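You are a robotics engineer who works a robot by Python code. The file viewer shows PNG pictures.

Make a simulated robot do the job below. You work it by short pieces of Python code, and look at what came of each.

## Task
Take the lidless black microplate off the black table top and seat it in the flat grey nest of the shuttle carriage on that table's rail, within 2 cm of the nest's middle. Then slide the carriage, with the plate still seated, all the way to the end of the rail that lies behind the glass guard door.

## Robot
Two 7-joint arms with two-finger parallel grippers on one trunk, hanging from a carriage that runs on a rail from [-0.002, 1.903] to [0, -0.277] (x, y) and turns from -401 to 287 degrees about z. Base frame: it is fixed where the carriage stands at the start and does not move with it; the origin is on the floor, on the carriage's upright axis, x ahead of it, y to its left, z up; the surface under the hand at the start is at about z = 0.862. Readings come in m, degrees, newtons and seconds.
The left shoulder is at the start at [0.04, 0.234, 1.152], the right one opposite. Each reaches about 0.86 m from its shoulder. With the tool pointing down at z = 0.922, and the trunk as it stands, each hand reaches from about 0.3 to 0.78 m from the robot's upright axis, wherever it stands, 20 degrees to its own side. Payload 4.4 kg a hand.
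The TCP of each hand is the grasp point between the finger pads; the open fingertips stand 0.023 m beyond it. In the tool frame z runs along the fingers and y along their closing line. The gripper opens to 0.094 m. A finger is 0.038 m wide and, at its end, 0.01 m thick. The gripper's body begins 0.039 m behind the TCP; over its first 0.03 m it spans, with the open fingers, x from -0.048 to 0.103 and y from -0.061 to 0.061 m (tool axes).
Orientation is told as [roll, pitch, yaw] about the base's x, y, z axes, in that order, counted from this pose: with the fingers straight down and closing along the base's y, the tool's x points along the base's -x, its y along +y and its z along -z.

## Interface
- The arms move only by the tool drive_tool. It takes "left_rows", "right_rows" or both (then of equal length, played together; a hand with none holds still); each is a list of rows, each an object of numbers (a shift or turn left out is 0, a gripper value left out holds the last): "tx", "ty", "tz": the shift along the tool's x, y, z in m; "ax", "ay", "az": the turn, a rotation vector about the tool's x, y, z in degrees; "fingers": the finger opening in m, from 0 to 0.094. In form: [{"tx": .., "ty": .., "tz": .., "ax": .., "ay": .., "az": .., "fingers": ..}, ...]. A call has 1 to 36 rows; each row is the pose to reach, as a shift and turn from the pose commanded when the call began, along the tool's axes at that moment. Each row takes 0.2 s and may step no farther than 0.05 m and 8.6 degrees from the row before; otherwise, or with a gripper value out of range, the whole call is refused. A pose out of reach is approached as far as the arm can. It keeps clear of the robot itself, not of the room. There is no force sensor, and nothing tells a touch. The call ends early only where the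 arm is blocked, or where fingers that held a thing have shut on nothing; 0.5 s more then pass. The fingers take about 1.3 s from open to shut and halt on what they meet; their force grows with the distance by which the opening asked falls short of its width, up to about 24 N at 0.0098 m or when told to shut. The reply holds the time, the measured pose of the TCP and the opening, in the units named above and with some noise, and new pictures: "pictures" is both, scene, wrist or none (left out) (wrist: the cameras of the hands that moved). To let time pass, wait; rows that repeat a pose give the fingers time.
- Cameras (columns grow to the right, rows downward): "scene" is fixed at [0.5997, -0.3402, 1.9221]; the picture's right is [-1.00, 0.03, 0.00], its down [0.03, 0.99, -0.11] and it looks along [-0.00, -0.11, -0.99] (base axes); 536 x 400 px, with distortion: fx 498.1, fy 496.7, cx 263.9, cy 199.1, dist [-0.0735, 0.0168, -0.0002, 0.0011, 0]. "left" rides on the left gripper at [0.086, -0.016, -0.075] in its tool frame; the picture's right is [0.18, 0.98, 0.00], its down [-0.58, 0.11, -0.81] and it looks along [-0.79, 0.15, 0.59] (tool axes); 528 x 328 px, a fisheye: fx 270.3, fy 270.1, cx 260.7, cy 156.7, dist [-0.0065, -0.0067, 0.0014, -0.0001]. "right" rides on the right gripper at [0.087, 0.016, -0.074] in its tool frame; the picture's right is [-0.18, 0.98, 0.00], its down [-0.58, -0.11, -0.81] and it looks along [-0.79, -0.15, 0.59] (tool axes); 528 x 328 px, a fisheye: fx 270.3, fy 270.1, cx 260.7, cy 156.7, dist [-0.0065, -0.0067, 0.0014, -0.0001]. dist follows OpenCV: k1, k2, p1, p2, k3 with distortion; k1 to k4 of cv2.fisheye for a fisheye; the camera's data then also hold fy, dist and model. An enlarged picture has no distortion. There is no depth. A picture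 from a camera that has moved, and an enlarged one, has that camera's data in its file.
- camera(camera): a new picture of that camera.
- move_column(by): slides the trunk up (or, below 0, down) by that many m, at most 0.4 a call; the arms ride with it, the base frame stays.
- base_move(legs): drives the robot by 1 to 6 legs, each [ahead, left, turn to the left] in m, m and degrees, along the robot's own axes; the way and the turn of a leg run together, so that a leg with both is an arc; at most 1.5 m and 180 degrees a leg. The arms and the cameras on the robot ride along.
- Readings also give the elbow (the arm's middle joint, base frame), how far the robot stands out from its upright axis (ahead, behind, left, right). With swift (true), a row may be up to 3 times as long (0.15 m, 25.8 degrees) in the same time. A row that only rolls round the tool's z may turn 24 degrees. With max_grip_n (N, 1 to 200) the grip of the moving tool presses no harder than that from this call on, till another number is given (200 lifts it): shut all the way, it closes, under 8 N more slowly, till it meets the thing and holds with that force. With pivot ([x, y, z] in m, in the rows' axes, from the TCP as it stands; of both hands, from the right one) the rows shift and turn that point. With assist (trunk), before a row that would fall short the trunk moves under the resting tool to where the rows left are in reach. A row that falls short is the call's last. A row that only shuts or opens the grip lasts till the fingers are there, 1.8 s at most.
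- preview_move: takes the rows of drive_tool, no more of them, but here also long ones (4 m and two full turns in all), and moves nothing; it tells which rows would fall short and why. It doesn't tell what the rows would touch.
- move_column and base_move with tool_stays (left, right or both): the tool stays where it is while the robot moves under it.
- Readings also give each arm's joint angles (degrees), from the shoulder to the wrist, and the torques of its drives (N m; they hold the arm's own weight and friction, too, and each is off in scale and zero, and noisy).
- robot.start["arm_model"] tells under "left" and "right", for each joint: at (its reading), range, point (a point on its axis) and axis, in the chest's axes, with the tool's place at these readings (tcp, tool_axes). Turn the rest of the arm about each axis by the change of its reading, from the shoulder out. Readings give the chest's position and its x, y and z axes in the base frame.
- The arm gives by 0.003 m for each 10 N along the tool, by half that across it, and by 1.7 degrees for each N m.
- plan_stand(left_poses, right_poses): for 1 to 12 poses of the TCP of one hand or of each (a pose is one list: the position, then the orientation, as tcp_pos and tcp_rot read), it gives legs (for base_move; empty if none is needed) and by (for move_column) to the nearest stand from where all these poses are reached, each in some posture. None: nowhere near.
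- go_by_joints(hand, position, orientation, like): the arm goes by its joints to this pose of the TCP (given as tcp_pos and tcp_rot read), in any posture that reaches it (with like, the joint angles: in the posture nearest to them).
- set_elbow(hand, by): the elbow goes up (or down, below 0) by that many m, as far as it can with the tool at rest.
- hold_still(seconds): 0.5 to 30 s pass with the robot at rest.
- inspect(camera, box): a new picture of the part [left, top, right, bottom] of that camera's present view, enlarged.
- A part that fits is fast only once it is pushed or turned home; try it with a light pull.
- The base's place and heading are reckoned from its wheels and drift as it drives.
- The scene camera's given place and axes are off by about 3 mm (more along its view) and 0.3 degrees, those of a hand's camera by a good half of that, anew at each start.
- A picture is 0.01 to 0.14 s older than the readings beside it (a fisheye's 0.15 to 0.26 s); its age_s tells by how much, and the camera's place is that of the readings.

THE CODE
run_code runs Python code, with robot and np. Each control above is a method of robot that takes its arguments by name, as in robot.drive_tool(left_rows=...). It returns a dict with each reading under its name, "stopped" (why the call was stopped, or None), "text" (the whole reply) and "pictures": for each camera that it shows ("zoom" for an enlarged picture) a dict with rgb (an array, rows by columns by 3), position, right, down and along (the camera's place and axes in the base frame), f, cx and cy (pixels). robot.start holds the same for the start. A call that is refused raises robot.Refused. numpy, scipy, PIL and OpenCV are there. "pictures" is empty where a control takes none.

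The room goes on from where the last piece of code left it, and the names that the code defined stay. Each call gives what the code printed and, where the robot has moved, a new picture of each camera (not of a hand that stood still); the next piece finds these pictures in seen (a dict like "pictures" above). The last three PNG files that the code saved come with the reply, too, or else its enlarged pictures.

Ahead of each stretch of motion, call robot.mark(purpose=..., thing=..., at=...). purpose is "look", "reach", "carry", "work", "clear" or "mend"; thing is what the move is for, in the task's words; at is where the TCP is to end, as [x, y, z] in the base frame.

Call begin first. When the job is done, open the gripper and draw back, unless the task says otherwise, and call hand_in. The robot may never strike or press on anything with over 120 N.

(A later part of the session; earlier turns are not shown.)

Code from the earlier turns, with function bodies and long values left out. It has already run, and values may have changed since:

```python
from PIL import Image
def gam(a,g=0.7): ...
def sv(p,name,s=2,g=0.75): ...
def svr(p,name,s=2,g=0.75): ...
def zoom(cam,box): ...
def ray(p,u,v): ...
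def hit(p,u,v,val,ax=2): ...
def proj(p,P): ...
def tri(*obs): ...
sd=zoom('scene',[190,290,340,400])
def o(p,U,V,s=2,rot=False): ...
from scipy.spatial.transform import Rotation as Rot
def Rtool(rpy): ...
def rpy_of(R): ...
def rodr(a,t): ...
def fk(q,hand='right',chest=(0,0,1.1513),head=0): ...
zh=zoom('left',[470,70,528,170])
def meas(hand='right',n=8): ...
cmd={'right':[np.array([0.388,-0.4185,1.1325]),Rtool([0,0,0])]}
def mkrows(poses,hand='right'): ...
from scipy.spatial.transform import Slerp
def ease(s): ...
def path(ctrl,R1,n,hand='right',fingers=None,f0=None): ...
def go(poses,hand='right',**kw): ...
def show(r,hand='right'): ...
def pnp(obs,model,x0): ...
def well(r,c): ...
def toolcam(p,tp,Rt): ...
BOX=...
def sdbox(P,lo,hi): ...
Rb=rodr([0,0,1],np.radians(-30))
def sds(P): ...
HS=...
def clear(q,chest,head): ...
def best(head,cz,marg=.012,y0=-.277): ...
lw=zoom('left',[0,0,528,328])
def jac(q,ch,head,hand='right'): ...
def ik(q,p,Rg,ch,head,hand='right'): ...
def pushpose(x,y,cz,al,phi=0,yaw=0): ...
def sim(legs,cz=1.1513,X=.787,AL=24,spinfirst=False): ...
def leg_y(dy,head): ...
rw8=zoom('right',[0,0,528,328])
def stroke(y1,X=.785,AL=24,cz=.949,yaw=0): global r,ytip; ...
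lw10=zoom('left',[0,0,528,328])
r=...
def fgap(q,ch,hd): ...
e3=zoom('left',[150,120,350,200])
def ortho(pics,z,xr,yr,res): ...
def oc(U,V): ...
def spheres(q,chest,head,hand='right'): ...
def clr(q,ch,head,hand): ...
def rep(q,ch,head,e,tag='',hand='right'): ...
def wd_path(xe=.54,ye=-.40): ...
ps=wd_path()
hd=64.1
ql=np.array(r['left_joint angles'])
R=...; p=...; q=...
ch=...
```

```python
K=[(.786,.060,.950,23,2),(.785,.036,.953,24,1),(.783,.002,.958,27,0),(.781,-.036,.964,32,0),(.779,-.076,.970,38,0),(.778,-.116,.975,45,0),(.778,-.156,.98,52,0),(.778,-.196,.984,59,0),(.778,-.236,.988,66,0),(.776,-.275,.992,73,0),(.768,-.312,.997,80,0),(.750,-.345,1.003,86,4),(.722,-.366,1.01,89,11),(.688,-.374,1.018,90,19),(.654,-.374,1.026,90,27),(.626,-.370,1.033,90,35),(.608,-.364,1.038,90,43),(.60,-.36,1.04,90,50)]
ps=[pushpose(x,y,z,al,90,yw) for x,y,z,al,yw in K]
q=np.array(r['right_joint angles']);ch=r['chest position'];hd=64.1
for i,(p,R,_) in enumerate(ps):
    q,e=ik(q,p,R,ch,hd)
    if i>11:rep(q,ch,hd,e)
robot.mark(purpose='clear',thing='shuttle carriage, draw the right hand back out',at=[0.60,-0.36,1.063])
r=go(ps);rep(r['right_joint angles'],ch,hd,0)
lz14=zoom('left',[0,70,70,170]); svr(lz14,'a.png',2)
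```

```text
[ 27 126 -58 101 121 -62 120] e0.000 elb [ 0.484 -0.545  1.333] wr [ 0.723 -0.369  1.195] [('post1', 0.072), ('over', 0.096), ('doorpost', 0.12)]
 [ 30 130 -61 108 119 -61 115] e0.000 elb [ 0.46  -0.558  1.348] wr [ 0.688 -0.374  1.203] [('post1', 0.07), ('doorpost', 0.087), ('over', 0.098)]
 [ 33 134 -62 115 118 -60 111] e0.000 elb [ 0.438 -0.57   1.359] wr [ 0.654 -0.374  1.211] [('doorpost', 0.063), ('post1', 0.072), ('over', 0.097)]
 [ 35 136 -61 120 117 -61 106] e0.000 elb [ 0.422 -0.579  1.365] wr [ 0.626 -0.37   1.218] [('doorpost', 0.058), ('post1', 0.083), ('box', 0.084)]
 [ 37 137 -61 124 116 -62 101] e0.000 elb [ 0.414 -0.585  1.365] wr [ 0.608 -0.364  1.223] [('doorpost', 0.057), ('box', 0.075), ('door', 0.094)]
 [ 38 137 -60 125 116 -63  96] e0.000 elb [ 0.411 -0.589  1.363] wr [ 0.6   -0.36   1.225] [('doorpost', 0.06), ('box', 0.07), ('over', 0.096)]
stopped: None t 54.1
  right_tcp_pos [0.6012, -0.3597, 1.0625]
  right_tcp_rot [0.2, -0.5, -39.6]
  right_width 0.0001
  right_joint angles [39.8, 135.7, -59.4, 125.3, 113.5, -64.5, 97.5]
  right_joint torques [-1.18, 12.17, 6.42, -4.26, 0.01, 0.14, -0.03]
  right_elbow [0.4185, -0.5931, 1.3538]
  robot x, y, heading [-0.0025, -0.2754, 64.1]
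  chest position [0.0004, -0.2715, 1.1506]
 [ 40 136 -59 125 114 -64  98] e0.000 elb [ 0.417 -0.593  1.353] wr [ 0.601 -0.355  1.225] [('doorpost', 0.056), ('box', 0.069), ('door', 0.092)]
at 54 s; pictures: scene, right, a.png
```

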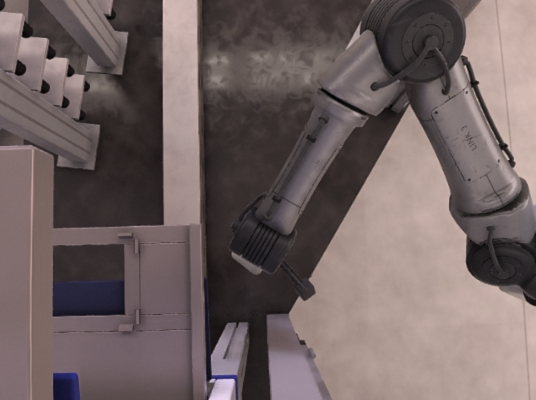

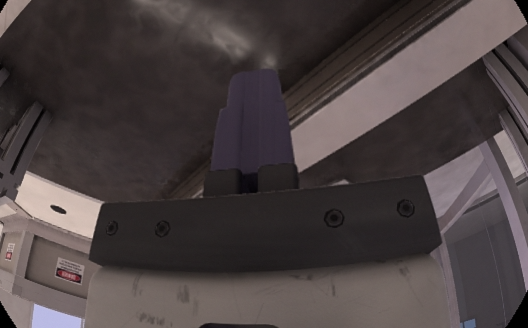

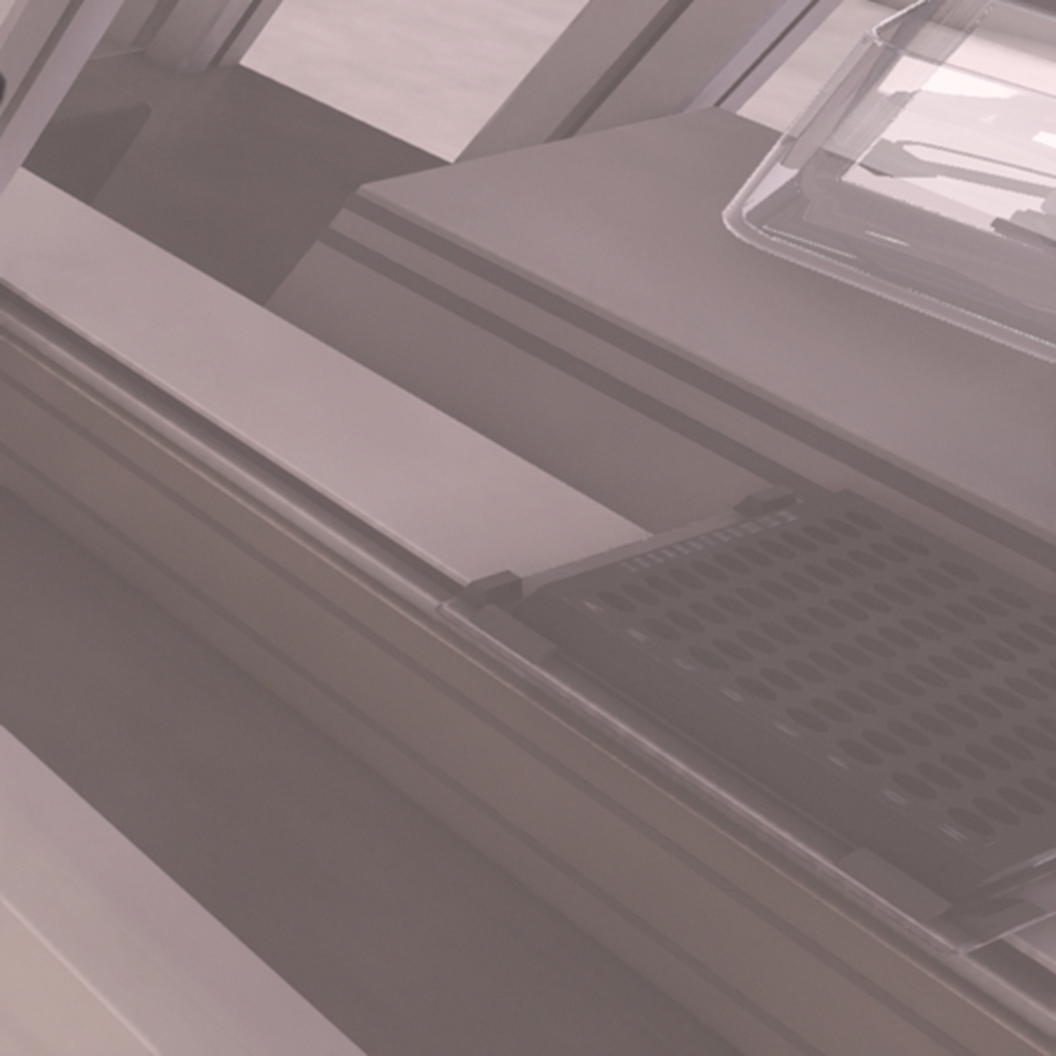

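```python
qr=np.array(r['right_joint angles']);ql=np.array(r['left_joint angles'])
hs=list(range(64,5,-4));print('     ',' '.join('%4d'%h for h in hs))
for y in list(np.arange(-.27,.2,.04))+[.25,.3,.35,.4,.45,.5]:
    print('%5.2f'%y,' '.join('%4d'%(1000*min(min(clr(qr,(0,y,1.151),h,'right').values()),min(clr(ql,(0,y,1.151),h,'left').values()))) for h in hs))
```

```text
64   60   56   52   48   44   40   36   32   28   24   20   16   12    8
-0.27   55   33   -2  -37  -71  -69  -70  -72  -69  -69  -81  -86  -91 -111 -100
-0.23   15   53   32   -2  -36  -49  -38  -37  -37  -48  -48  -61  -84 -102  -86
-0.19  -15   13   51   32    0  -21  -11  -12  -16  -15  -24  -33  -49  -82  -67
-0.15  -28  -12   13   50   38   17   13   22   18   18   12    2  -16  -52  -47
-0.11  -49  -30   -7   14   51   56   47   53   56   52   49   37   19  -17  -20
-0.07  -51  -57  -33    0   19   54   84   84   78   62   49   37   26   18    9
-0.03  -36  -44  -65  -36    0   28   60   95   78   62   49   37   26   18   13
 0.01  -39  -35  -44  -65  -26   -2   35   70   78   62   49   37   26   18   13
 0.05  -44  -45  -37  -44  -55  -24    4   39   77   62   49   37   26   18   13
 0.09  -44  -45  -47  -45  -49  -40  -15   19   50   62   49   37   26   18   13
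 0.13  -44  -45  -47  -45  -49  -67  -35    2   39   62   49   37   26   18   13
 0.17  -44  -45  -47  -45  -49  -67  -53  -30    9   52   49   37   26   18   13
 0.25  -44  -45  -47  -45  -49  -67  -53  -36  -10   17   33   32   26   18   13
 0.30  -44  -45  -47  -45  -49  -67  -53  -36  -10   17   28   21   13   18   13
 0.35  -44  -45  -47  -45  -49  -67  -53  -36  -10   17   45   25   18    4   13
 0.40  -44  -45  -47  -45  -49  -67  -53  -36  -10   17   47   57   31   18    1
 0.45  -44  -45  -47  -45  -49  -67  -53  -36  -10   17   47   80   71   44   22
 0.50  -44  -45  -47  -45  -49  -67  -53  -36  -10   17   47   80  115   87   59
at 54 s; pictures: none, as the robot has not moved
```

```python
robot.mark(purpose='reach',thing='shuttle carriage, from the open far end of the guard with the left hand',at=[0.81,0.14,0.985])
def arc(dy,dh,head): l=leg_y(dy,head);l[2]=dh;return l
r=robot.base_move(legs=[arc(.05,-5,64.1)]);print(r['stopped'],r['time_s'],r['robot x, y, heading'],r['chest position'])
_,y0,hd=r['robot x, y, heading']
if r['stopped'] is None and abs(y0+.2254)<.012 and abs(hd-59.1)<1.2:
    r=robot.base_move(legs=[arc(-.06-y0,42-hd,hd),arc(.20,-18,42)]);print(r['text'])
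lw15=zoom('left',[0,0,528,328]); svr(lw15,'a.png',2.2)
```

```text
None 55.5 [0.0034, -0.22, 58.8] [0.0002, -0.2211, 1.15]
time_s: 58.5
left_tcp_pos: [0.4107, 0.3111, 1.1905]
left_tcp_rot: [-0.1, -0.1, 24.4]
left_width: 0.0939
left_joint angles: [96.9, 12.3, -65.0, 96.4, 100.6, -115.2, 88.0]
left_joint torques: [21.44, 1.89, 9.61, -2.82, -0.06, 0.04, 0.11]
left_elbow: [0.2556, 0.5571, 1.2087]
right_tcp_pos: [0.4079, -0.3192, 1.0613]
right_tcp_rot: [0.1, -0.4, -79.3]
right_width: 0.0001
right_joint angles: [39.8, 135.6, -59.4, 125.3, 113.6, -64.5, 97.6]
right_joint torques: [-1.71, 12.33, 6.58, -3.94, -0.15, 0.18, -0.02]
right_elbow: [0.1138, -0.3821, 1.3514]
trunk travel left (down, up): [-0.288, 0.482]
robot x, y, heading: [-0.0014, 0.1322, 24.6]
stands out: [0.502, 0.183, 0.357, 0.627]
chest position: [-0.0002, 0.1304, 1.1509]
chest axes: [[0.9107, 0.4131, 0.0], [-0.4131, 0.9107, 0.0005], [0.0002, -0.0004, 1.0]]
at 58 s; pictures: scene, right, left, a.png
```

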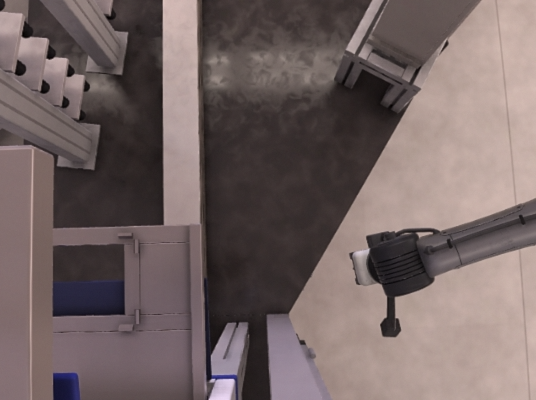

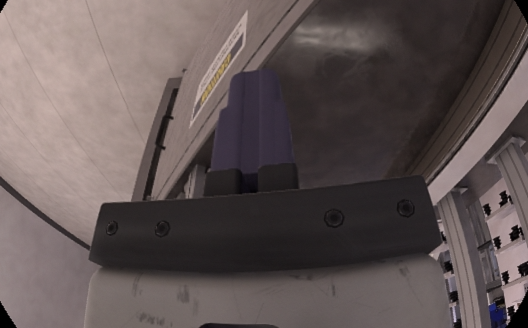

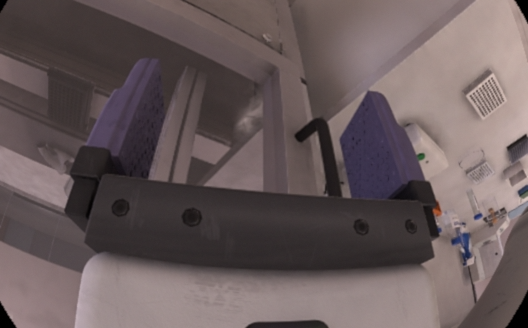

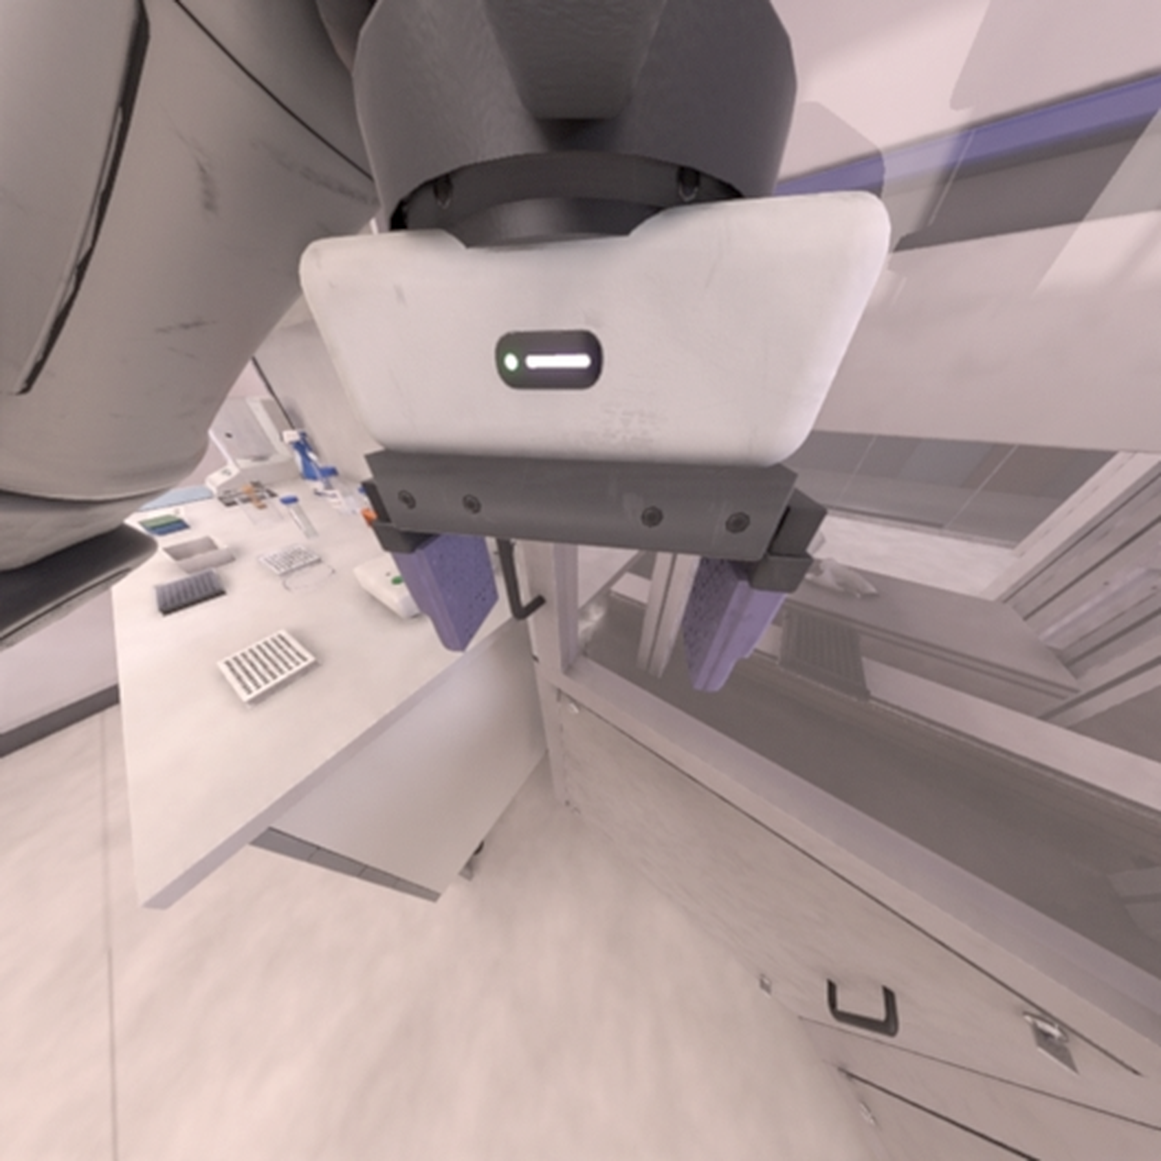

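```python
lz15=zoom('left',[170,50,370,200]); svr(lz15,'a.png',2)
def lp(x,y,z,al,yaw): return pushpose(x,y,z,al,90,yaw)
def from_wrist(w,al,yaw):
    R=lp(0,0,0,al,yaw)[1];return (np.array(w)+.162*R[:,2],R,None)
def interp(keys,n):
    out=[]
    for a,b in zip(keys[:-1],keys[1:]):
        for s in np.linspace(0,1,n+1)[1:]: out.append((1-s)*np.array(a)+s*np.array(b))
    return out
HD=-62;CH=(0,.48,1.151)
keys=[(.80,.296,1.036,20,187),(.80,.38,1.06,25,187),(.785,.47,1.09,35,195),(.73,.54,1.12,50,215),(.65,.585,1.15,65,240),(.55,.60,1.17,75,265)]
k=keys[0];q,e=ik([55,60,-50,55,125,-45,115],*from_wrist(k[:3],*k[3:])[:2],CH,HD,'left');rep(q,CH,HD,e,'','left')
for k in interp(keys,2):
    p,R,_=from_wrist(k[:3],*k[3:]);q,e=ik(q,p,R,CH,HD,'left');rep(q,CH,HD,e,'','left')
# same pose relative to the trunk, seen from the present stand
ch0=np.array(r['chest position']);hd0=24.4;Rz=rodr([0,0,1],np.radians(hd0-HD))
p_now=ch0+Rz@(p-CH);R_now=Rz@R;print(p_now,rpy_of(R_now))
cmd['left']=[np.array(r['left_tcp_pos']),Rtool(r['left_tcp_rot'])]
ps=path([[.28,.68,1.15],p_now],R_now,20,'left');q=np.array(r['left_joint angles'])
for i,(p,R,_) in enumerate(ps):
    q,e=ik(q,p,R,ch0,hd0,'left')
    if i%2: rep(q,ch0,hd0,e,'fw','left')
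for k in interp(keys[::-1],2):
    p,R,_=from_wrist(k[:3],*k[3:]);q,e=ik(q,p,R,CH,HD,'left');rep(q,CH,HD,e,'in','left')
```

```text
[ 55  61 -49  59 125 -34 121] e0.000 elb [0.587 0.544 1.05 ] wr [0.8   0.296 1.036] [('block', 0.016), ('farpost', 0.024), ('door', 0.034)]
 [ 52  68 -49  66 126 -34 124] e0.000 elb [0.59  0.588 1.065] wr [0.8   0.338 1.048] [('block', 0.024), ('stuff', 0.04), ('bench', 0.047)]
 [ 48  74 -49  71 129 -35 124] e0.000 elb [0.588 0.628 1.084] wr [0.8  0.38 1.06] [('block', 0.03), ('stuff', 0.04), ('reader', 0.044)]
 [ 45  83 -51  77 128 -32 131] e0.000 elb [0.581 0.671 1.115] wr [0.792 0.425 1.075] [('reader', 0.001), ('block', 0.03), ('stuff', 0.054)]
 [ 43  91 -54  82 128 -31 135] e0.000 elb [0.569 0.708 1.15 ] wr [0.785 0.47  1.09 ] [('reader', -0.036), ('upright', 0.04), ('block', 0.046)]
 [ 37 101 -55  91 116 -27 157] e0.000 elb [0.549 0.74  1.197] wr [0.757 0.505 1.105] [('reader', -0.047), ('upright', 0.035), ('farpost', 0.079)]
 [ 25 112 -53  99 114 -22 172] e0.000 elb [0.526 0.75  1.265] wr [0.73 0.54 1.12] [('reader', -0.004), ('upright', 0.015), ('bench', 0.084)]
 [  3 129 -53 108 136  -9 172] e0.000 elb [0.5   0.693 1.367] wr [0.69  0.562 1.135] [('upright', 0.018), ('bench', 0.068), ('reader', 0.077)]
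 [ -2 139 -59 116 150  -7 172] e0.000 elb [0.473 0.659 1.414] wr [0.65  0.585 1.15 ] [('upright', 0.027), ('bench', 0.036), ('reader', 0.093)]
 [ -5 147 -63 126 163  -4 172] e0.000 elb [0.447 0.624 1.447] wr [0.6   0.592 1.16 ] [('bench', 0.024), ('upright', 0.034), ('reader', 0.085)]
 [ -6 147 -67 136 164  -3 172] e0.193 elb [0.447 0.625 1.447] wr [0.547 0.604 1.136] [('bench', -0.008), ('reader', 0.073), ('door', 0.078)]
[-0.0792  0.7283  1.0134] [  0.   15.  -98.6]
fw [  97   15  -66   98  102 -115   84] e0.000 elb [0.241 0.577 1.209] wr [0.404 0.331 1.35 ] [('door', 0.057), ('handle', 0.078), ('farpost', 0.177)]
fw [  97   24  -67  103  104 -115   71] e0.000 elb [0.206 0.619 1.208] wr [0.385 0.381 1.343] [('handle', 0.065), ('door', 0.076), ('bench', 0.19)]
fw [  98   36  -69  110  105 -115   51] e0.000 elb [0.146 0.67  1.205] wr [0.35  0.447 1.33 ] [('handle', 0.073), ('door', 0.111), ('bench', 0.187)]
fw [  98   50  -72  116  104 -115   26] e0.000 elb [0.064 0.712 1.197] wr [0.299 0.516 1.311] [('handle', 0.131), ('door', 0.169), ('bench', 0.176)]
fw [  96   66  -72  124  100 -115   -3] e0.000 elb [-0.034  0.734  1.179] wr [0.232 0.577 1.286] [('bench', 0.142), ('handle', 0.219), ('door', 0.252)]
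fw [  93   83  -72  130   94 -112  -34] e0.000 elb [-0.144  0.726  1.164] wr [0.152 0.625 1.257] [('bench', 0.113), ('handle', 0.308), ('door', 0.345)]
fw [  90  101  -75  134   88 -104  -64] e0.000 elb [-0.251  0.684  1.159] wr [0.068 0.657 1.226] [('bench', 0.104), ('handle', 0.394), ('door', 0.434)]
fw [ 89 116 -80 136  83 -95 -91] e0.000 elb [-0.329  0.624  1.158] wr [-0.008  0.676  1.198] [('bench', 0.145), ('handle', 0.471), ('reader', 0.51)]
fw [  89  126  -84  136   80  -88 -110] e0.000 elb [-0.371  0.573  1.156] wr [-0.064  0.684  1.178] [('bench', 0.176), ('handle', 0.525), ('reader', 0.563)]
fw [  90  130  -86  135   79  -85 -117] e0.000 elb [-0.383  0.553  1.155] wr [-0.085  0.687  1.17 ] [('bench', 0.189), ('handle', 0.545), ('reader', 0.583)]
in [  90  124  -89  126   76  -78 -132] e0.000 elb [0.429 0.871 1.15 ] wr [0.6   0.592 1.16 ] [('reader', 0.008), ('bench', 0.024), ('upright', 0.034)]
in [  92  119  -91  116   77  -69 -148] e0.000 elb [0.458 0.85  1.145] wr [0.65  0.585 1.15 ] [('reader', -0.021), ('upright', 0.027), ('bench', 0.036)]
in [  94  112  -95  108   79  -58 -162] e0.000 elb [0.49  0.821 1.14 ] wr [0.69  0.562 1.135] [('reader', -0.04), ('upright', 0.018), ('bench', 0.068)]
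in [  95  105  -98   99   88  -47 -172] e0.133 elb [0.519 0.789 1.141] wr [0.73 0.54 1.12] [('reader', -0.047), ('upright', 0.015), ('bench', 0.083)]
in [ 101   99 -107   91  100  -38 -172] e0.429 elb [0.545 0.752 1.137] wr [0.757 0.505 1.105] [('reader', -0.043), ('upright', 0.034), ('farpost', 0.079)]
in [ 107   91 -116   83  125  -32 -172] e0.887 elb [0.567 0.711 1.143] wr [0.784 0.471 1.09 ] [('reader', -0.039), ('upright', 0.039), ('block', 0.046)]
in [  94   85 -107   78  142  -28 -172] e1.149 elb [0.583 0.671 1.146] wr [0.791 0.429 1.075] [('reader', 0.001), ('block', 0.032), ('stuff', 0.05)]
in [  67   78  -76   72  145  -29 -172] e1.276 elb [0.592 0.632 1.116] wr [0.798 0.385 1.059] [('stuff', 0.002), ('block', 0.019), ('reader', 0.04)]
in [  48   67  -43   66  122  -35 -172] e1.090 elb [0.588 0.59  1.057] wr [0.8   0.341 1.048] [('stuff', 0.004), ('block', 0.011), ('bench', 0.039)]
in [  45   54  -24   60  103  -43 -172] e1.045 elb [0.572 0.531 1.007] wr [0.799 0.298 1.036] [('stuff', 0.001), ('block', 0.005), ('door', 0.016)]
at 58 s; pictures: a.png
```

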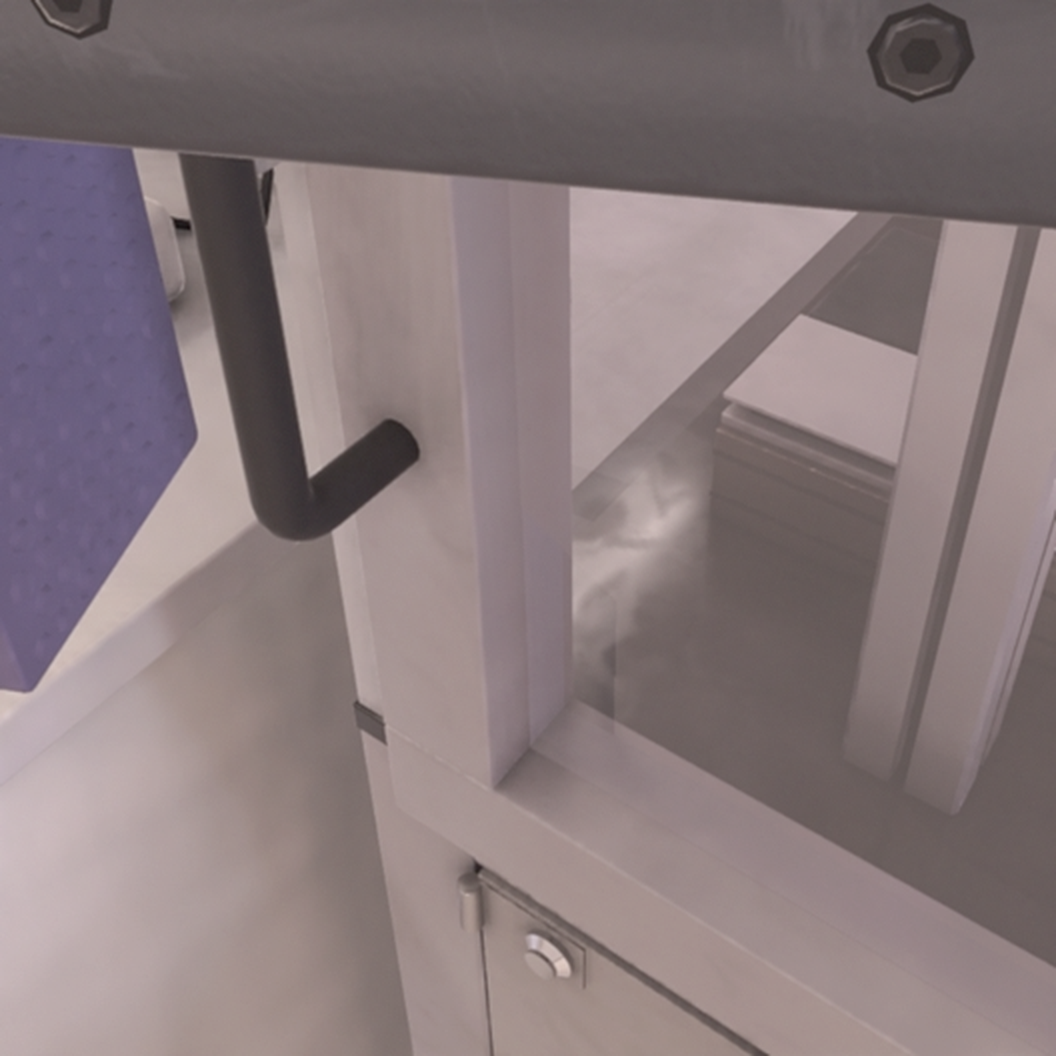

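```python
g1=zoom('left',[195,100,275,190]); svr(g1,'a.png',2.2,0.9)
g2=zoom('left',[270,50,350,140]); svr(g2,'b.png',2.2,0.9)
print('table corner',hit(*o(lz15,356,703,2,True),.862),'edge',hit(*o(lz15,857,213,2,True),.862),'strip',hit(*o(lz15,895,217,2,True),.862),hit(*o(lz15,615,650,2,True),.862),'rail end',hit(*o(lz15,724,394,2,True),.928),'farpost',hit(*o(lz15,957,815,2,True),.862),hit(*o(lz15,843,757,2,True),.862))
def stretch(a): a=a.astype(float);lo,hi=np.percentile(a,[1,99]);return np.clip((a-lo)/(hi-lo)*255,0,255).astype(np.uint8)
Image.fromarray(stretch(rw8['rgb'][::-1,::-1][250:528,0:240])).resize((1080,1251),Image.LANCZOS).save('c.png')
```

```text
table corner [0.5503 0.5169 0.862 ] edge [1.009 0.52  0.862] strip [1.018  0.4985 0.862 ] [0.6299 0.4491 0.862 ] rail end [0.7258 0.4583 0.928 ] farpost [0.637  0.3068 0.862 ] [0.6361 0.3509 0.862 ]
at 58 s; pictures: a.png, b.png, c.png
```

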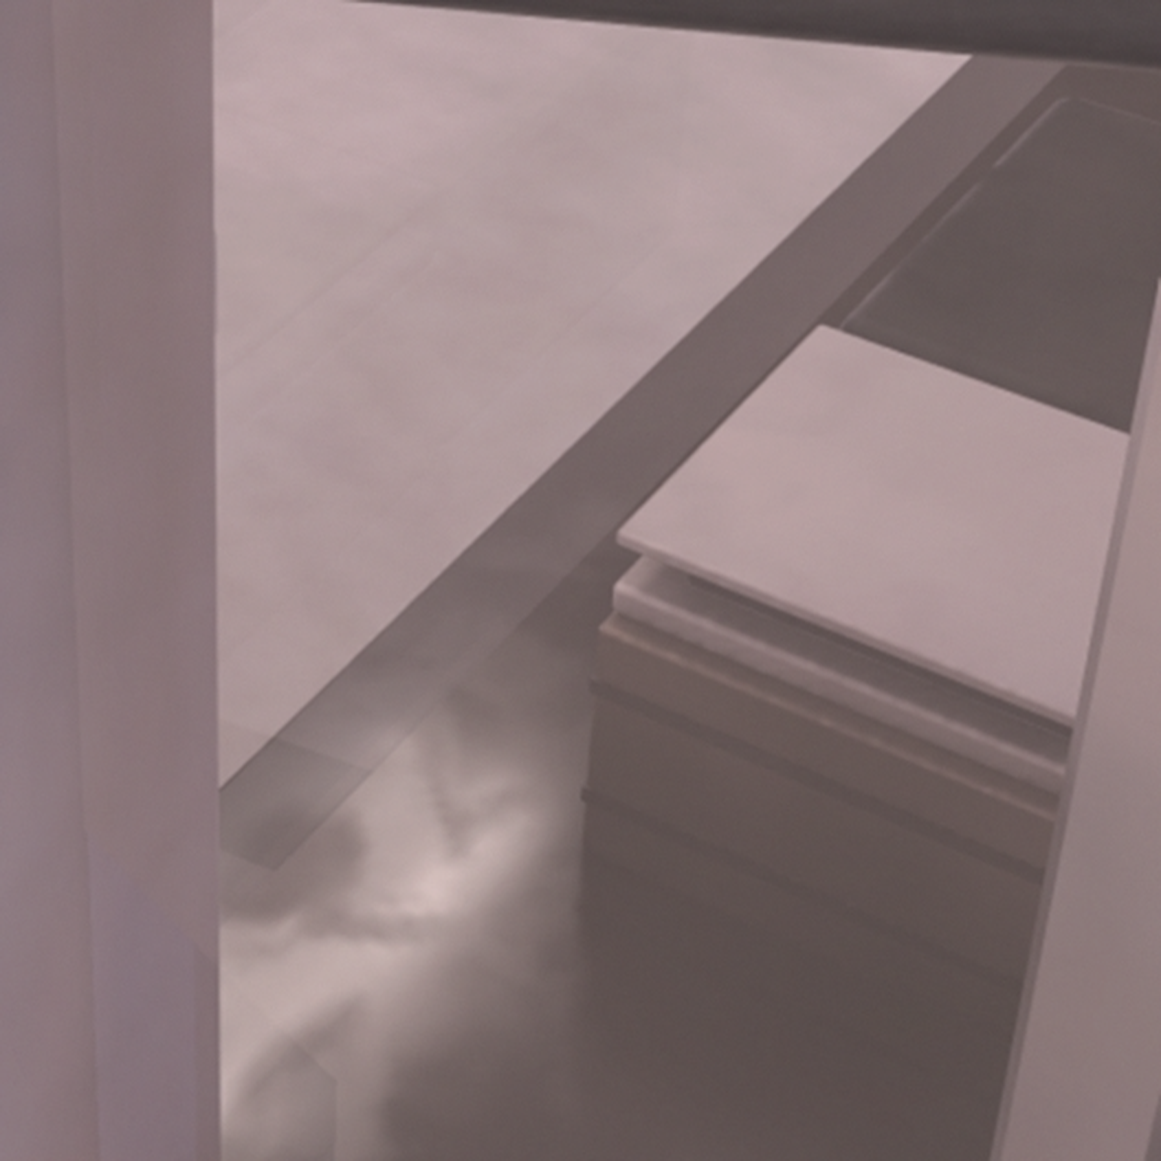

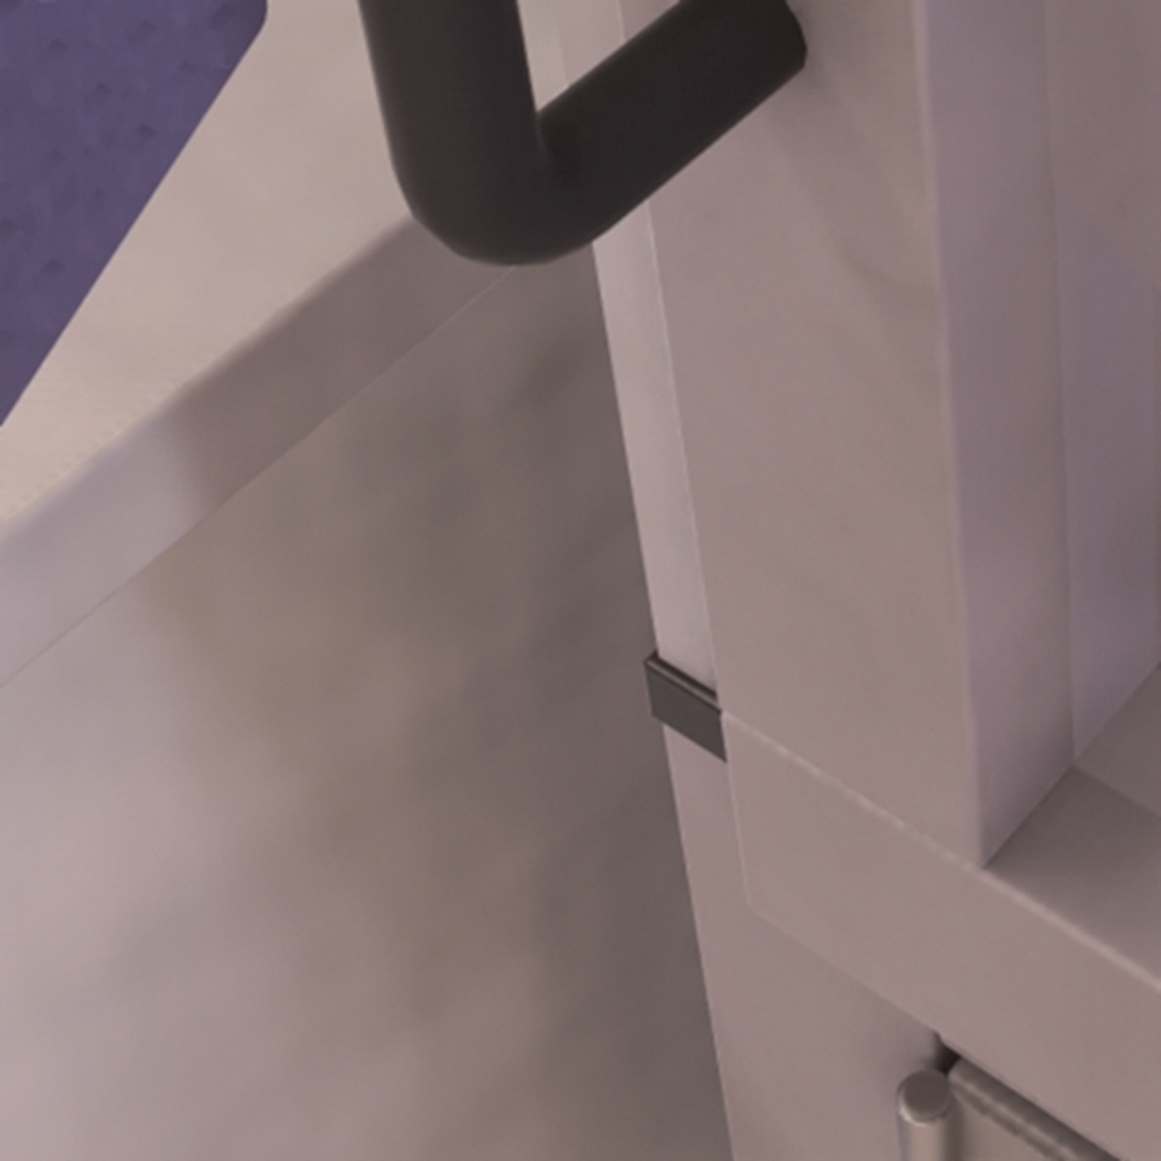

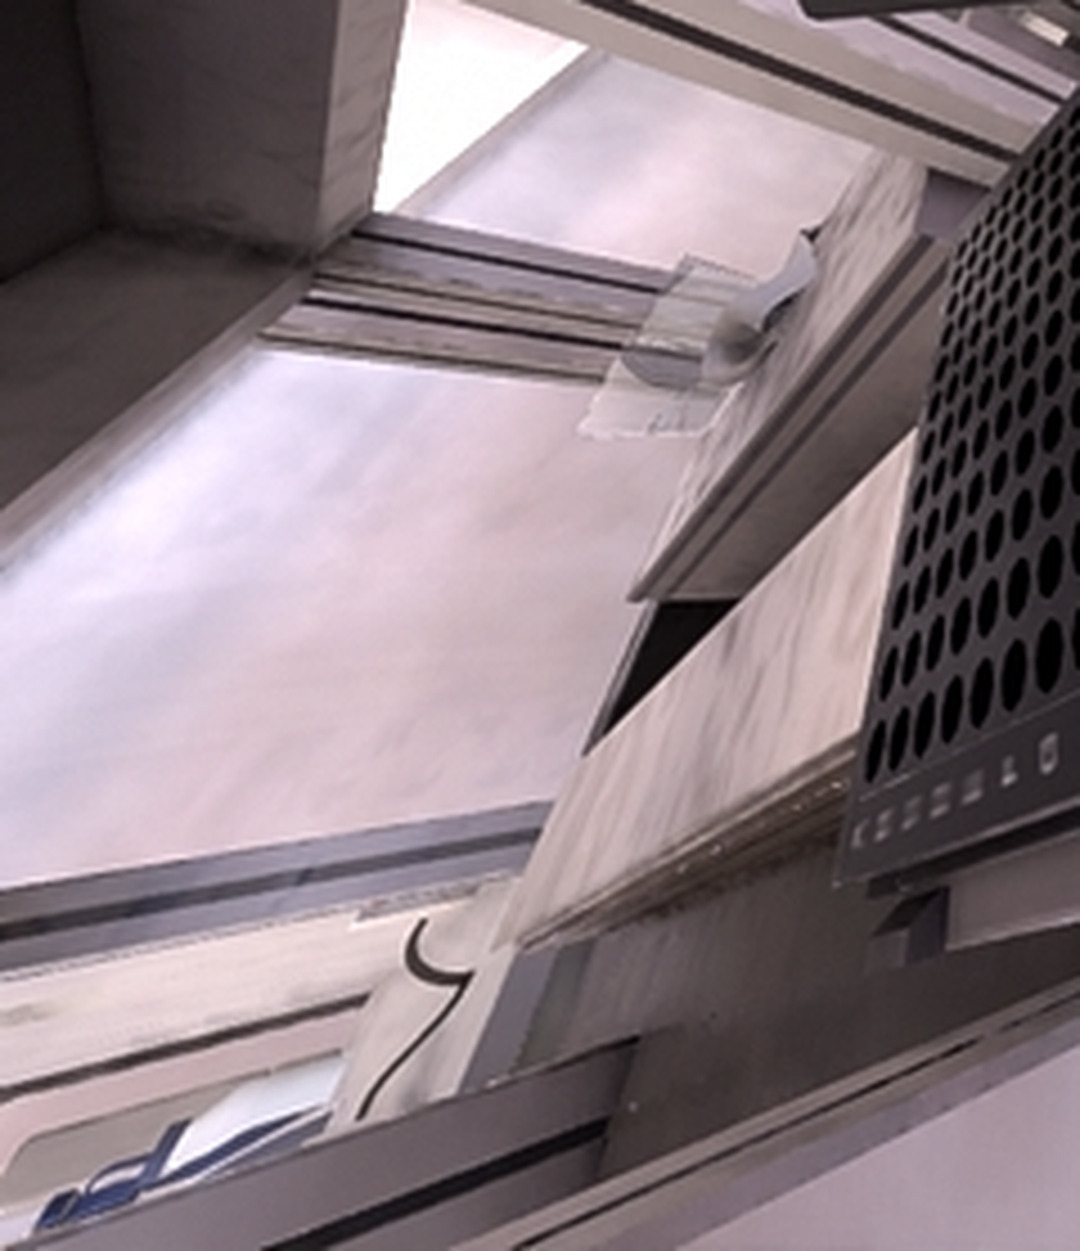

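```python
def vline(*obs):
    A=[];b=[]
    for ob_ in obs:
        oo,d=ray(*ob_);n=np.array([-d[1],d[0]]);n/=np.linalg.norm(n);A.append(n);b.append(n@oo[:2])
    return np.linalg.lstsq(np.array(A),np.array(b),rcond=None)[0]
print('bar',vline(o(lz15,218,160,2,True),o(zh,40,315,2,True)),vline(o(lz15,277,480,2,True),o(zh,120,372,2,True)))
print('foot',tri(o(lz15,402,440,2,True),o(zh,506,323,2,True)),hit(*o(lz15,402,440,2,True),.514,0))
print('inner corner',tri(o(lz15,495,788,2,True),o(zh,990,714,2,True),o(e3,1112,622,2.2,True)),'outer',tri(o(g2,749,903,2.2,True),o(zh,955,792,2,True),o(e3,1018,648,2.2,True)))
print('bar at y',[hit(*o(lz15,u,v,2,True),.436,1) for u,v in [(182,160),(254,162),(277,480),(300,540)]])
print('hinge',tri(o(sd,877,470),o(lw10,1070,848,2.2,True),o(lw,995,820,2.2,True)),'door near corner',hit(*o(sd,826,390),.881),hit(*o(lw10,868,880,2.2,True),.881))
```

```text
bar [0.4755 0.4408] [0.4763 0.4424]
foot (array([0.5169, 0.4431, 1.0531]), [0.001, 0.001]) [0.514  0.4395 1.0581]
inner corner (array([0.5185, 0.4186, 0.9236]), [0.0017, 0.0019, 0.0024]) outer (array([0.5186, 0.4663, 0.8746]), [0.0017, 0.0022, 0.0015])
bar at y [array([0.4641, 0.436 , 1.1592]), array([0.4799, 0.436 , 1.152 ]), array([0.4714, 0.436 , 1.0778]), array([0.4747, 0.436 , 1.057 ])]
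hinge (array([ 0.5199, -0.1623,  1.0516]), [0.0015, 0.0008, 0.0013]) door near corner [ 0.5194 -0.1491  0.881 ] [ 0.5202 -0.1569  0.881 ]
at 58 s; pictures: none, as the robot has not moved
```

```python
BOX.pop('door',None);BOX.pop('handle',None);BOX['corner']=([.55,.47,.8],[.598,.517,2])
Hh=np.array([.52,-.162,0]);BAR=np.array([.475,.441,1.125]);beta=0
def sds(P):
    D={k:sdbox(P,*b) for k,b in BOX.items()}
    Q=(P-[0.2935,-0.640,0])@Rb
    D['frame']=sdbox(Q,[0,-.5,.8],[.16,0,1.02]);D['box']=sdbox(Q,[.015,-.5,.8],[.145,-.025,1.5])
    Q=(P-Hh)@rodr([0,0,1],np.radians(beta))+Hh
    D['door']=sdbox(Q,[.516,-.165,.85],[.551,.467,2]);D['handle']=sdbox(Q,[.467,.433,1.045],[.518,.449,1.205]);return D
def hp(b,psi,al=10,back=0.006):
    # hand on the bar, camera underneath
    R=pushpose(0,0,0,180-al,90,psi+90)[1];c=Hh+rodr([0,0,1],np.radians(b))@(BAR-Hh)
    return (c-back*R[:,2],R,None)
def pp(x,y,al,psi,dz=0): return pushpose(x,y,.9318+.019*np.cos(np.radians(al))+dz,al,90,psi-90)
def lin(a,b,n):
    sl=Slerp([0,1],Rot.from_matrix([a[1],b[1]]));return [((1-s)*a[0]+s*b[0],sl(s).as_matrix(),None) for s in np.linspace(0,1,n+1)[1:]]
def run(q,ps,ch,hd,tag,every=1):
    for i,(p,R,_) in enumerate(ps):
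        q,e=ik(q,p,R,ch,hd)
        if (i+1)%every==0 or i==len(ps)-1 or e>.002: rep(q,ch,hd,e,tag)
    return q
def cur(q,ch,hd): t,R,_=fk(q,'right',ch,hd);return (t,R,None)
def whole(yA=1.13,hA=24.4,yB=.60,hB=32,BM=55):
    global beta
    beta=0;q=np.array(r['right_joint angles']);A=(0,yA,1.151)
    pre=hp(0,-35,10,.085)
    q=run(q,lin(cur(q,A,hA),pre,10),A,hA,'pre',5)
    q=run(q,lin(pre,hp(0,-30),3),A,hA,'grip',3)
    for b in np.linspace(0,BM,12)[1:]:
        beta=b;q=run(q,[hp(b,-30-8*b/BM)],A,hA,'b%d'%b)
    a=hp(BM,-38);b_=hp(BM,-38,10,.075);q=run(q,lin(a,b_,3),A,hA,'rel',3)
    Rz=rodr([0,0,1],np.radians(hA-hB));B=(0,yB,1.151)
    s0=pp(.55,.13,40,15,.04);sA=(np.array(A)+Rz@(s0[0]-B),Rz@s0[1],None);print(sA[0])
    q=run(q,lin(b_,sA,16),A,hA,'swing',4)
    for s in (.25,.5,.75,1): rep(q,(0,yA+s*(yB-yA),1.151),hA+s*(hB-hA),0,'base')
    q=run(q,lin(s0,pp(.73,.04,28,30),6),B,hB,'in',3)
    q=run(q,[pp(.73+.03*s,.04+.33*s,28-4*s,30+60*min(1,s*1.2)) for s in np.linspace(0,1,9)[1:]],B,hB,'push')
whole()
```

```text
pre [ 46 146 -69 132  66 -49  99] e0.000 elb [0.043 0.638 1.366] wr [0.336 0.664 1.223] [('bench', 0.115), ('handle', 0.122), ('corner', 0.133)]
pre [ 57 147 -77 132  43 -47  98] e0.005 elb [0.003 0.622 1.317] wr [0.31  0.64  1.204] [('handle', 0.089), ('bench', 0.105), ('door', 0.108)]
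pre [ 65 147 -81 130  32 -45  95] e0.012 elb [-0.015  0.613  1.28 ] wr [0.299 0.624 1.192] [('handle', 0.073), ('bench', 0.097), ('door', 0.097)]
pre [ 73 147 -85 128  23 -41  91] e0.023 elb [-0.03   0.607  1.241] wr [0.291 0.606 1.179] [('handle', 0.058), ('door', 0.086), ('bench', 0.089)]
pre [ 81 147 -87 125  13 -35  87] e0.035 elb [-0.038  0.603  1.201] wr [0.286 0.585 1.166] [('handle', 0.044), ('door', 0.077), ('bench', 0.088)]
grip [ 81 139 -89 110  13 -25  86] e0.000 elb [0.012 0.58  1.193] wr [0.332 0.524 1.154] [('handle', -0.017), ('door', 0.023), ('corner', 0.065)]
b5 [ 81 146 -90 113  12 -22  86] e0.000 elb [-0.034  0.599  1.195] wr [0.28  0.519 1.154] [('handle', -0.017), ('door', 0.024), ('bench', 0.111)]
b10 [ 81 147 -92 115  12 -17  86] e0.133 elb [-0.039  0.602  1.195] wr [0.275 0.527 1.147] [('door', -0.017), ('handle', -0.0), ('bench', 0.093)]
b15 [ 81 147 -93 117  11 -11  86] e0.290 elb [-0.039  0.602  1.196] wr [0.276 0.535 1.138] [('door', -0.0), ('handle', 0.02), ('bench', 0.074)]
b20 [ 81 147 -95 118  10  -4  86] e0.449 elb [-0.039  0.602  1.196] wr [0.275 0.54  1.129] [('door', 0.03), ('bench', 0.057), ('handle', 0.065)]
b25 [ 80 147 -96 117  10   3  85] e0.598 elb [-0.039  0.602  1.197] wr [0.272 0.538 1.12 ] [('bench', 0.045), ('door', 0.065), ('handle', 0.095)]
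b30 [ 80 147 -98 115  11  11  83] e0.712 elb [-0.039  0.603  1.2  ] wr [0.266 0.524 1.111] [('bench', 0.04), ('door', 0.078), ('corner', 0.103)]
b35 [  78  147 -101  109   14   19   80] e0.751 elb [-0.038  0.603  1.205] wr [0.251 0.491 1.101] [('bench', 0.058), ('door', 0.085), ('corner', 0.118)]
b40 [  76  147 -104   96   21   27   75] e0.654 elb [-0.037  0.604  1.214] wr [0.21  0.426 1.095] [('door', 0.06), ('handle', 0.096), ('bench', 0.124)]
b45 [  72  147 -113   70   35   40   72] e0.335 elb [-0.035  0.606  1.23 ] wr [0.082 0.325 1.111] [('door', -0.027), ('handle', 0.005), ('bench', 0.173)]
b50 [  75  147 -126   37   40   57   80] e0.018 elb [-0.042  0.606  1.209] wr [-0.094  0.288  1.152] [('handle', -0.009), ('door', 0.007), ('bench', 0.168)]
b55 [  84  140 -132   13   37   67   89] e0.030 elb [-0.006  0.584  1.16 ] wr [-0.117  0.277  1.157] [('handle', -0.018), ('door', -0.001), ('bench', 0.151)]
rel [  83  141 -133   13   38   69   89] e0.024 elb [-0.017  0.589  1.162] wr [-0.137  0.285  1.16 ] [('handle', -0.0), ('door', 0.006), ('bench', 0.152)]
rel [  83  143 -134   13   39   71   89] e0.018 elb [-0.027  0.594  1.164] wr [-0.157  0.294  1.163] [('door', 0.014), ('handle', 0.021), ('bench', 0.153)]
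rel [  83  145 -135   13   40   73   89] e0.014 elb [-0.038  0.599  1.166] wr [-0.177  0.303  1.167] [('door', 0.032), ('handle', 0.043), ('bench', 0.155)]
[0.4655 0.5891 1.0011]
swing [  66  147 -145   43   63   63   83] e0.030 elb [-0.039  0.614  1.25 ] wr [-0.132  0.313  1.164] [('door', -0.004), ('handle', 0.014), ('bench', 0.179)]
swing [  54  147 -147   61   75   59   82] e0.018 elb [-0.016  0.626  1.307] wr [-0.099  0.342  1.167] [('door', -0.005), ('handle', 0.032), ('bench', 0.194)]
swing [  39  147 -142   83   83   52   91] e0.000 elb [0.034 0.645 1.371] wr [-0.033  0.391  1.176] [('door', 0.062), ('handle', 0.098), ('bench', 0.211)]
swing [  17  145 -125  106   86   43  127] e0.000 elb [0.138 0.675 1.424] wr [0.106 0.461 1.178] [('bench', 0.16), ('door', 0.187), ('handle', 0.221)]
swing [   4  143 -104  115   84   41  172] e0.001 elb [0.211 0.694 1.43 ] wr [0.23  0.515 1.157] [('bench', 0.097), ('corner', 0.183), ('reader', 0.259)]
swing [ -4 141 -99 116  88  46 172] e0.166 elb [0.251 0.702 1.423] wr [0.259 0.528 1.147] [('bench', 0.079), ('corner', 0.158), ('reader', 0.225)]
swing [ -5 140 -93 117  90  47 172] e0.325 elb [0.262 0.703 1.418] wr [0.288 0.542 1.135] [('bench', 0.059), ('corner', 0.128), ('reader', 0.192)]
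swing [ -3 139 -88 117  91  44 172] e0.464 elb [0.258 0.694 1.412] wr [0.315 0.557 1.121] [('bench', 0.037), ('corner', 0.106), ('reader', 0.16)]
swing [  3 136 -83 117  93  38 172] e0.571 elb [0.24  0.672 1.4  ] wr [0.342 0.573 1.105] [('bench', 0.017), ('corner', 0.094), ('reader', 0.129)]
base [  3 136 -83 117  93  38 172] e0.000 elb [0.255 0.548 1.4  ] wr [0.361 0.452 1.105] [('corner', 0.042), ('bench', 0.093), ('farpost', 0.173)]
base [  3 136 -83 117  93  38 172] e0.000 elb [0.27  0.424 1.4  ] wr [0.379 0.332 1.105] [('corner', 0.081), ('farpost', 0.109), ('side', 0.167)]
base [  3 136 -83 117  93  38 172] e0.000 elb [0.284 0.301 1.4  ] wr [0.396 0.212 1.105] [('farpost', 0.107), ('side', 0.151), ('door', 0.152)]
base [  3 136 -83 117  93  38 172] e0.000 elb [0.298 0.178 1.4  ] wr [0.413 0.093 1.105] [('door', 0.062), ('side', 0.14), ('farpost', 0.168)]
in [  0 132 -81 110  89  42 172] e0.658 elb [0.321 0.173 1.38 ] wr [0.441 0.071 1.094] [('door', 0.062), ('side', 0.134), ('farpost', 0.166)]
in [ -8 129 -78 102  87  48 172] e0.737 elb [0.352 0.177 1.359] wr [0.47  0.048 1.083] [('door', 0.06), ('side', 0.131), ('farpost', 0.169)]
in [-16 125 -74  93  87  54 172] e0.812 elb [0.38  0.181 1.334] wr [0.498 0.026 1.071] [('door', 0.059), ('side', 0.132), ('doorpost', 0.146)]
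in [-24 122 -70  83  86  60 172] e0.890 elb [0.402 0.181 1.304] wr [0.528 0.004 1.06 ] [('door', 0.057), ('doorpost', 0.118), ('post1', 0.135)]
in [-32 117 -64  72  86  64 172] e0.978 elb [0.417 0.177 1.269] wr [ 0.557 -0.019  1.048] [('door', 0.056), ('doorpost', 0.094), ('post1', 0.1)]
in [-43 112 -56  58  85  68 172] e1.085 elb [0.426 0.17  1.227] wr [ 0.587 -0.041  1.036] [('door', 0.055), ('post1', 0.067), ('doorpost', 0.072)]
push [-51 115 -52  58  85  75 172] e1.049 elb [0.444 0.189 1.223] wr [ 0.606 -0.023  1.035] [('post1', 0.078), ('door', 0.08), ('doorpost', 0.09)]
push [-57 119 -49  58  86  82 172] e1.005 elb [0.461 0.211 1.219] wr [ 0.627 -0.001  1.034] [('side', 0.093), ('post1', 0.097), ('block', 0.107)]
push [-64 122 -46  57  86  88 172] e0.965 elb [0.478 0.235 1.212] wr [0.651 0.024 1.032] [('side', 0.079), ('block', 0.101), ('farpost', 0.113)]
push [-66 126 -45  56  86  93 172] e0.944 elb [0.49  0.258 1.213] wr [0.679 0.055 1.04 ] [('side', 0.063), ('block', 0.09), ('farpost', 0.092)]
push [-66 130 -43  55  84  97 172] e0.945 elb [0.499 0.279 1.221] wr [0.709 0.09  1.056] [('side', 0.045), ('farpost', 0.067), ('block', 0.081)]
push [-66 133 -41  53  82 100 172] e0.964 elb [0.505 0.3   1.227] wr [0.738 0.127 1.076] [('side', 0.027), ('farpost', 0.038), ('block', 0.082)]
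push [-66 137 -40  53  81 102 172] e0.973 elb [0.511 0.323 1.234] wr [0.759 0.167 1.09 ] [('farpost', 0.01), ('side', 0.013), ('block', 0.087)]
push [-66 141 -39  57  83 100 172] e0.950 elb [0.515 0.35  1.242] wr [0.763 0.207 1.084] [('farpost', -0.014), ('side', 0.008), ('corner', 0.067)]
at 58 s; pictures: none, as the robot has not moved
```

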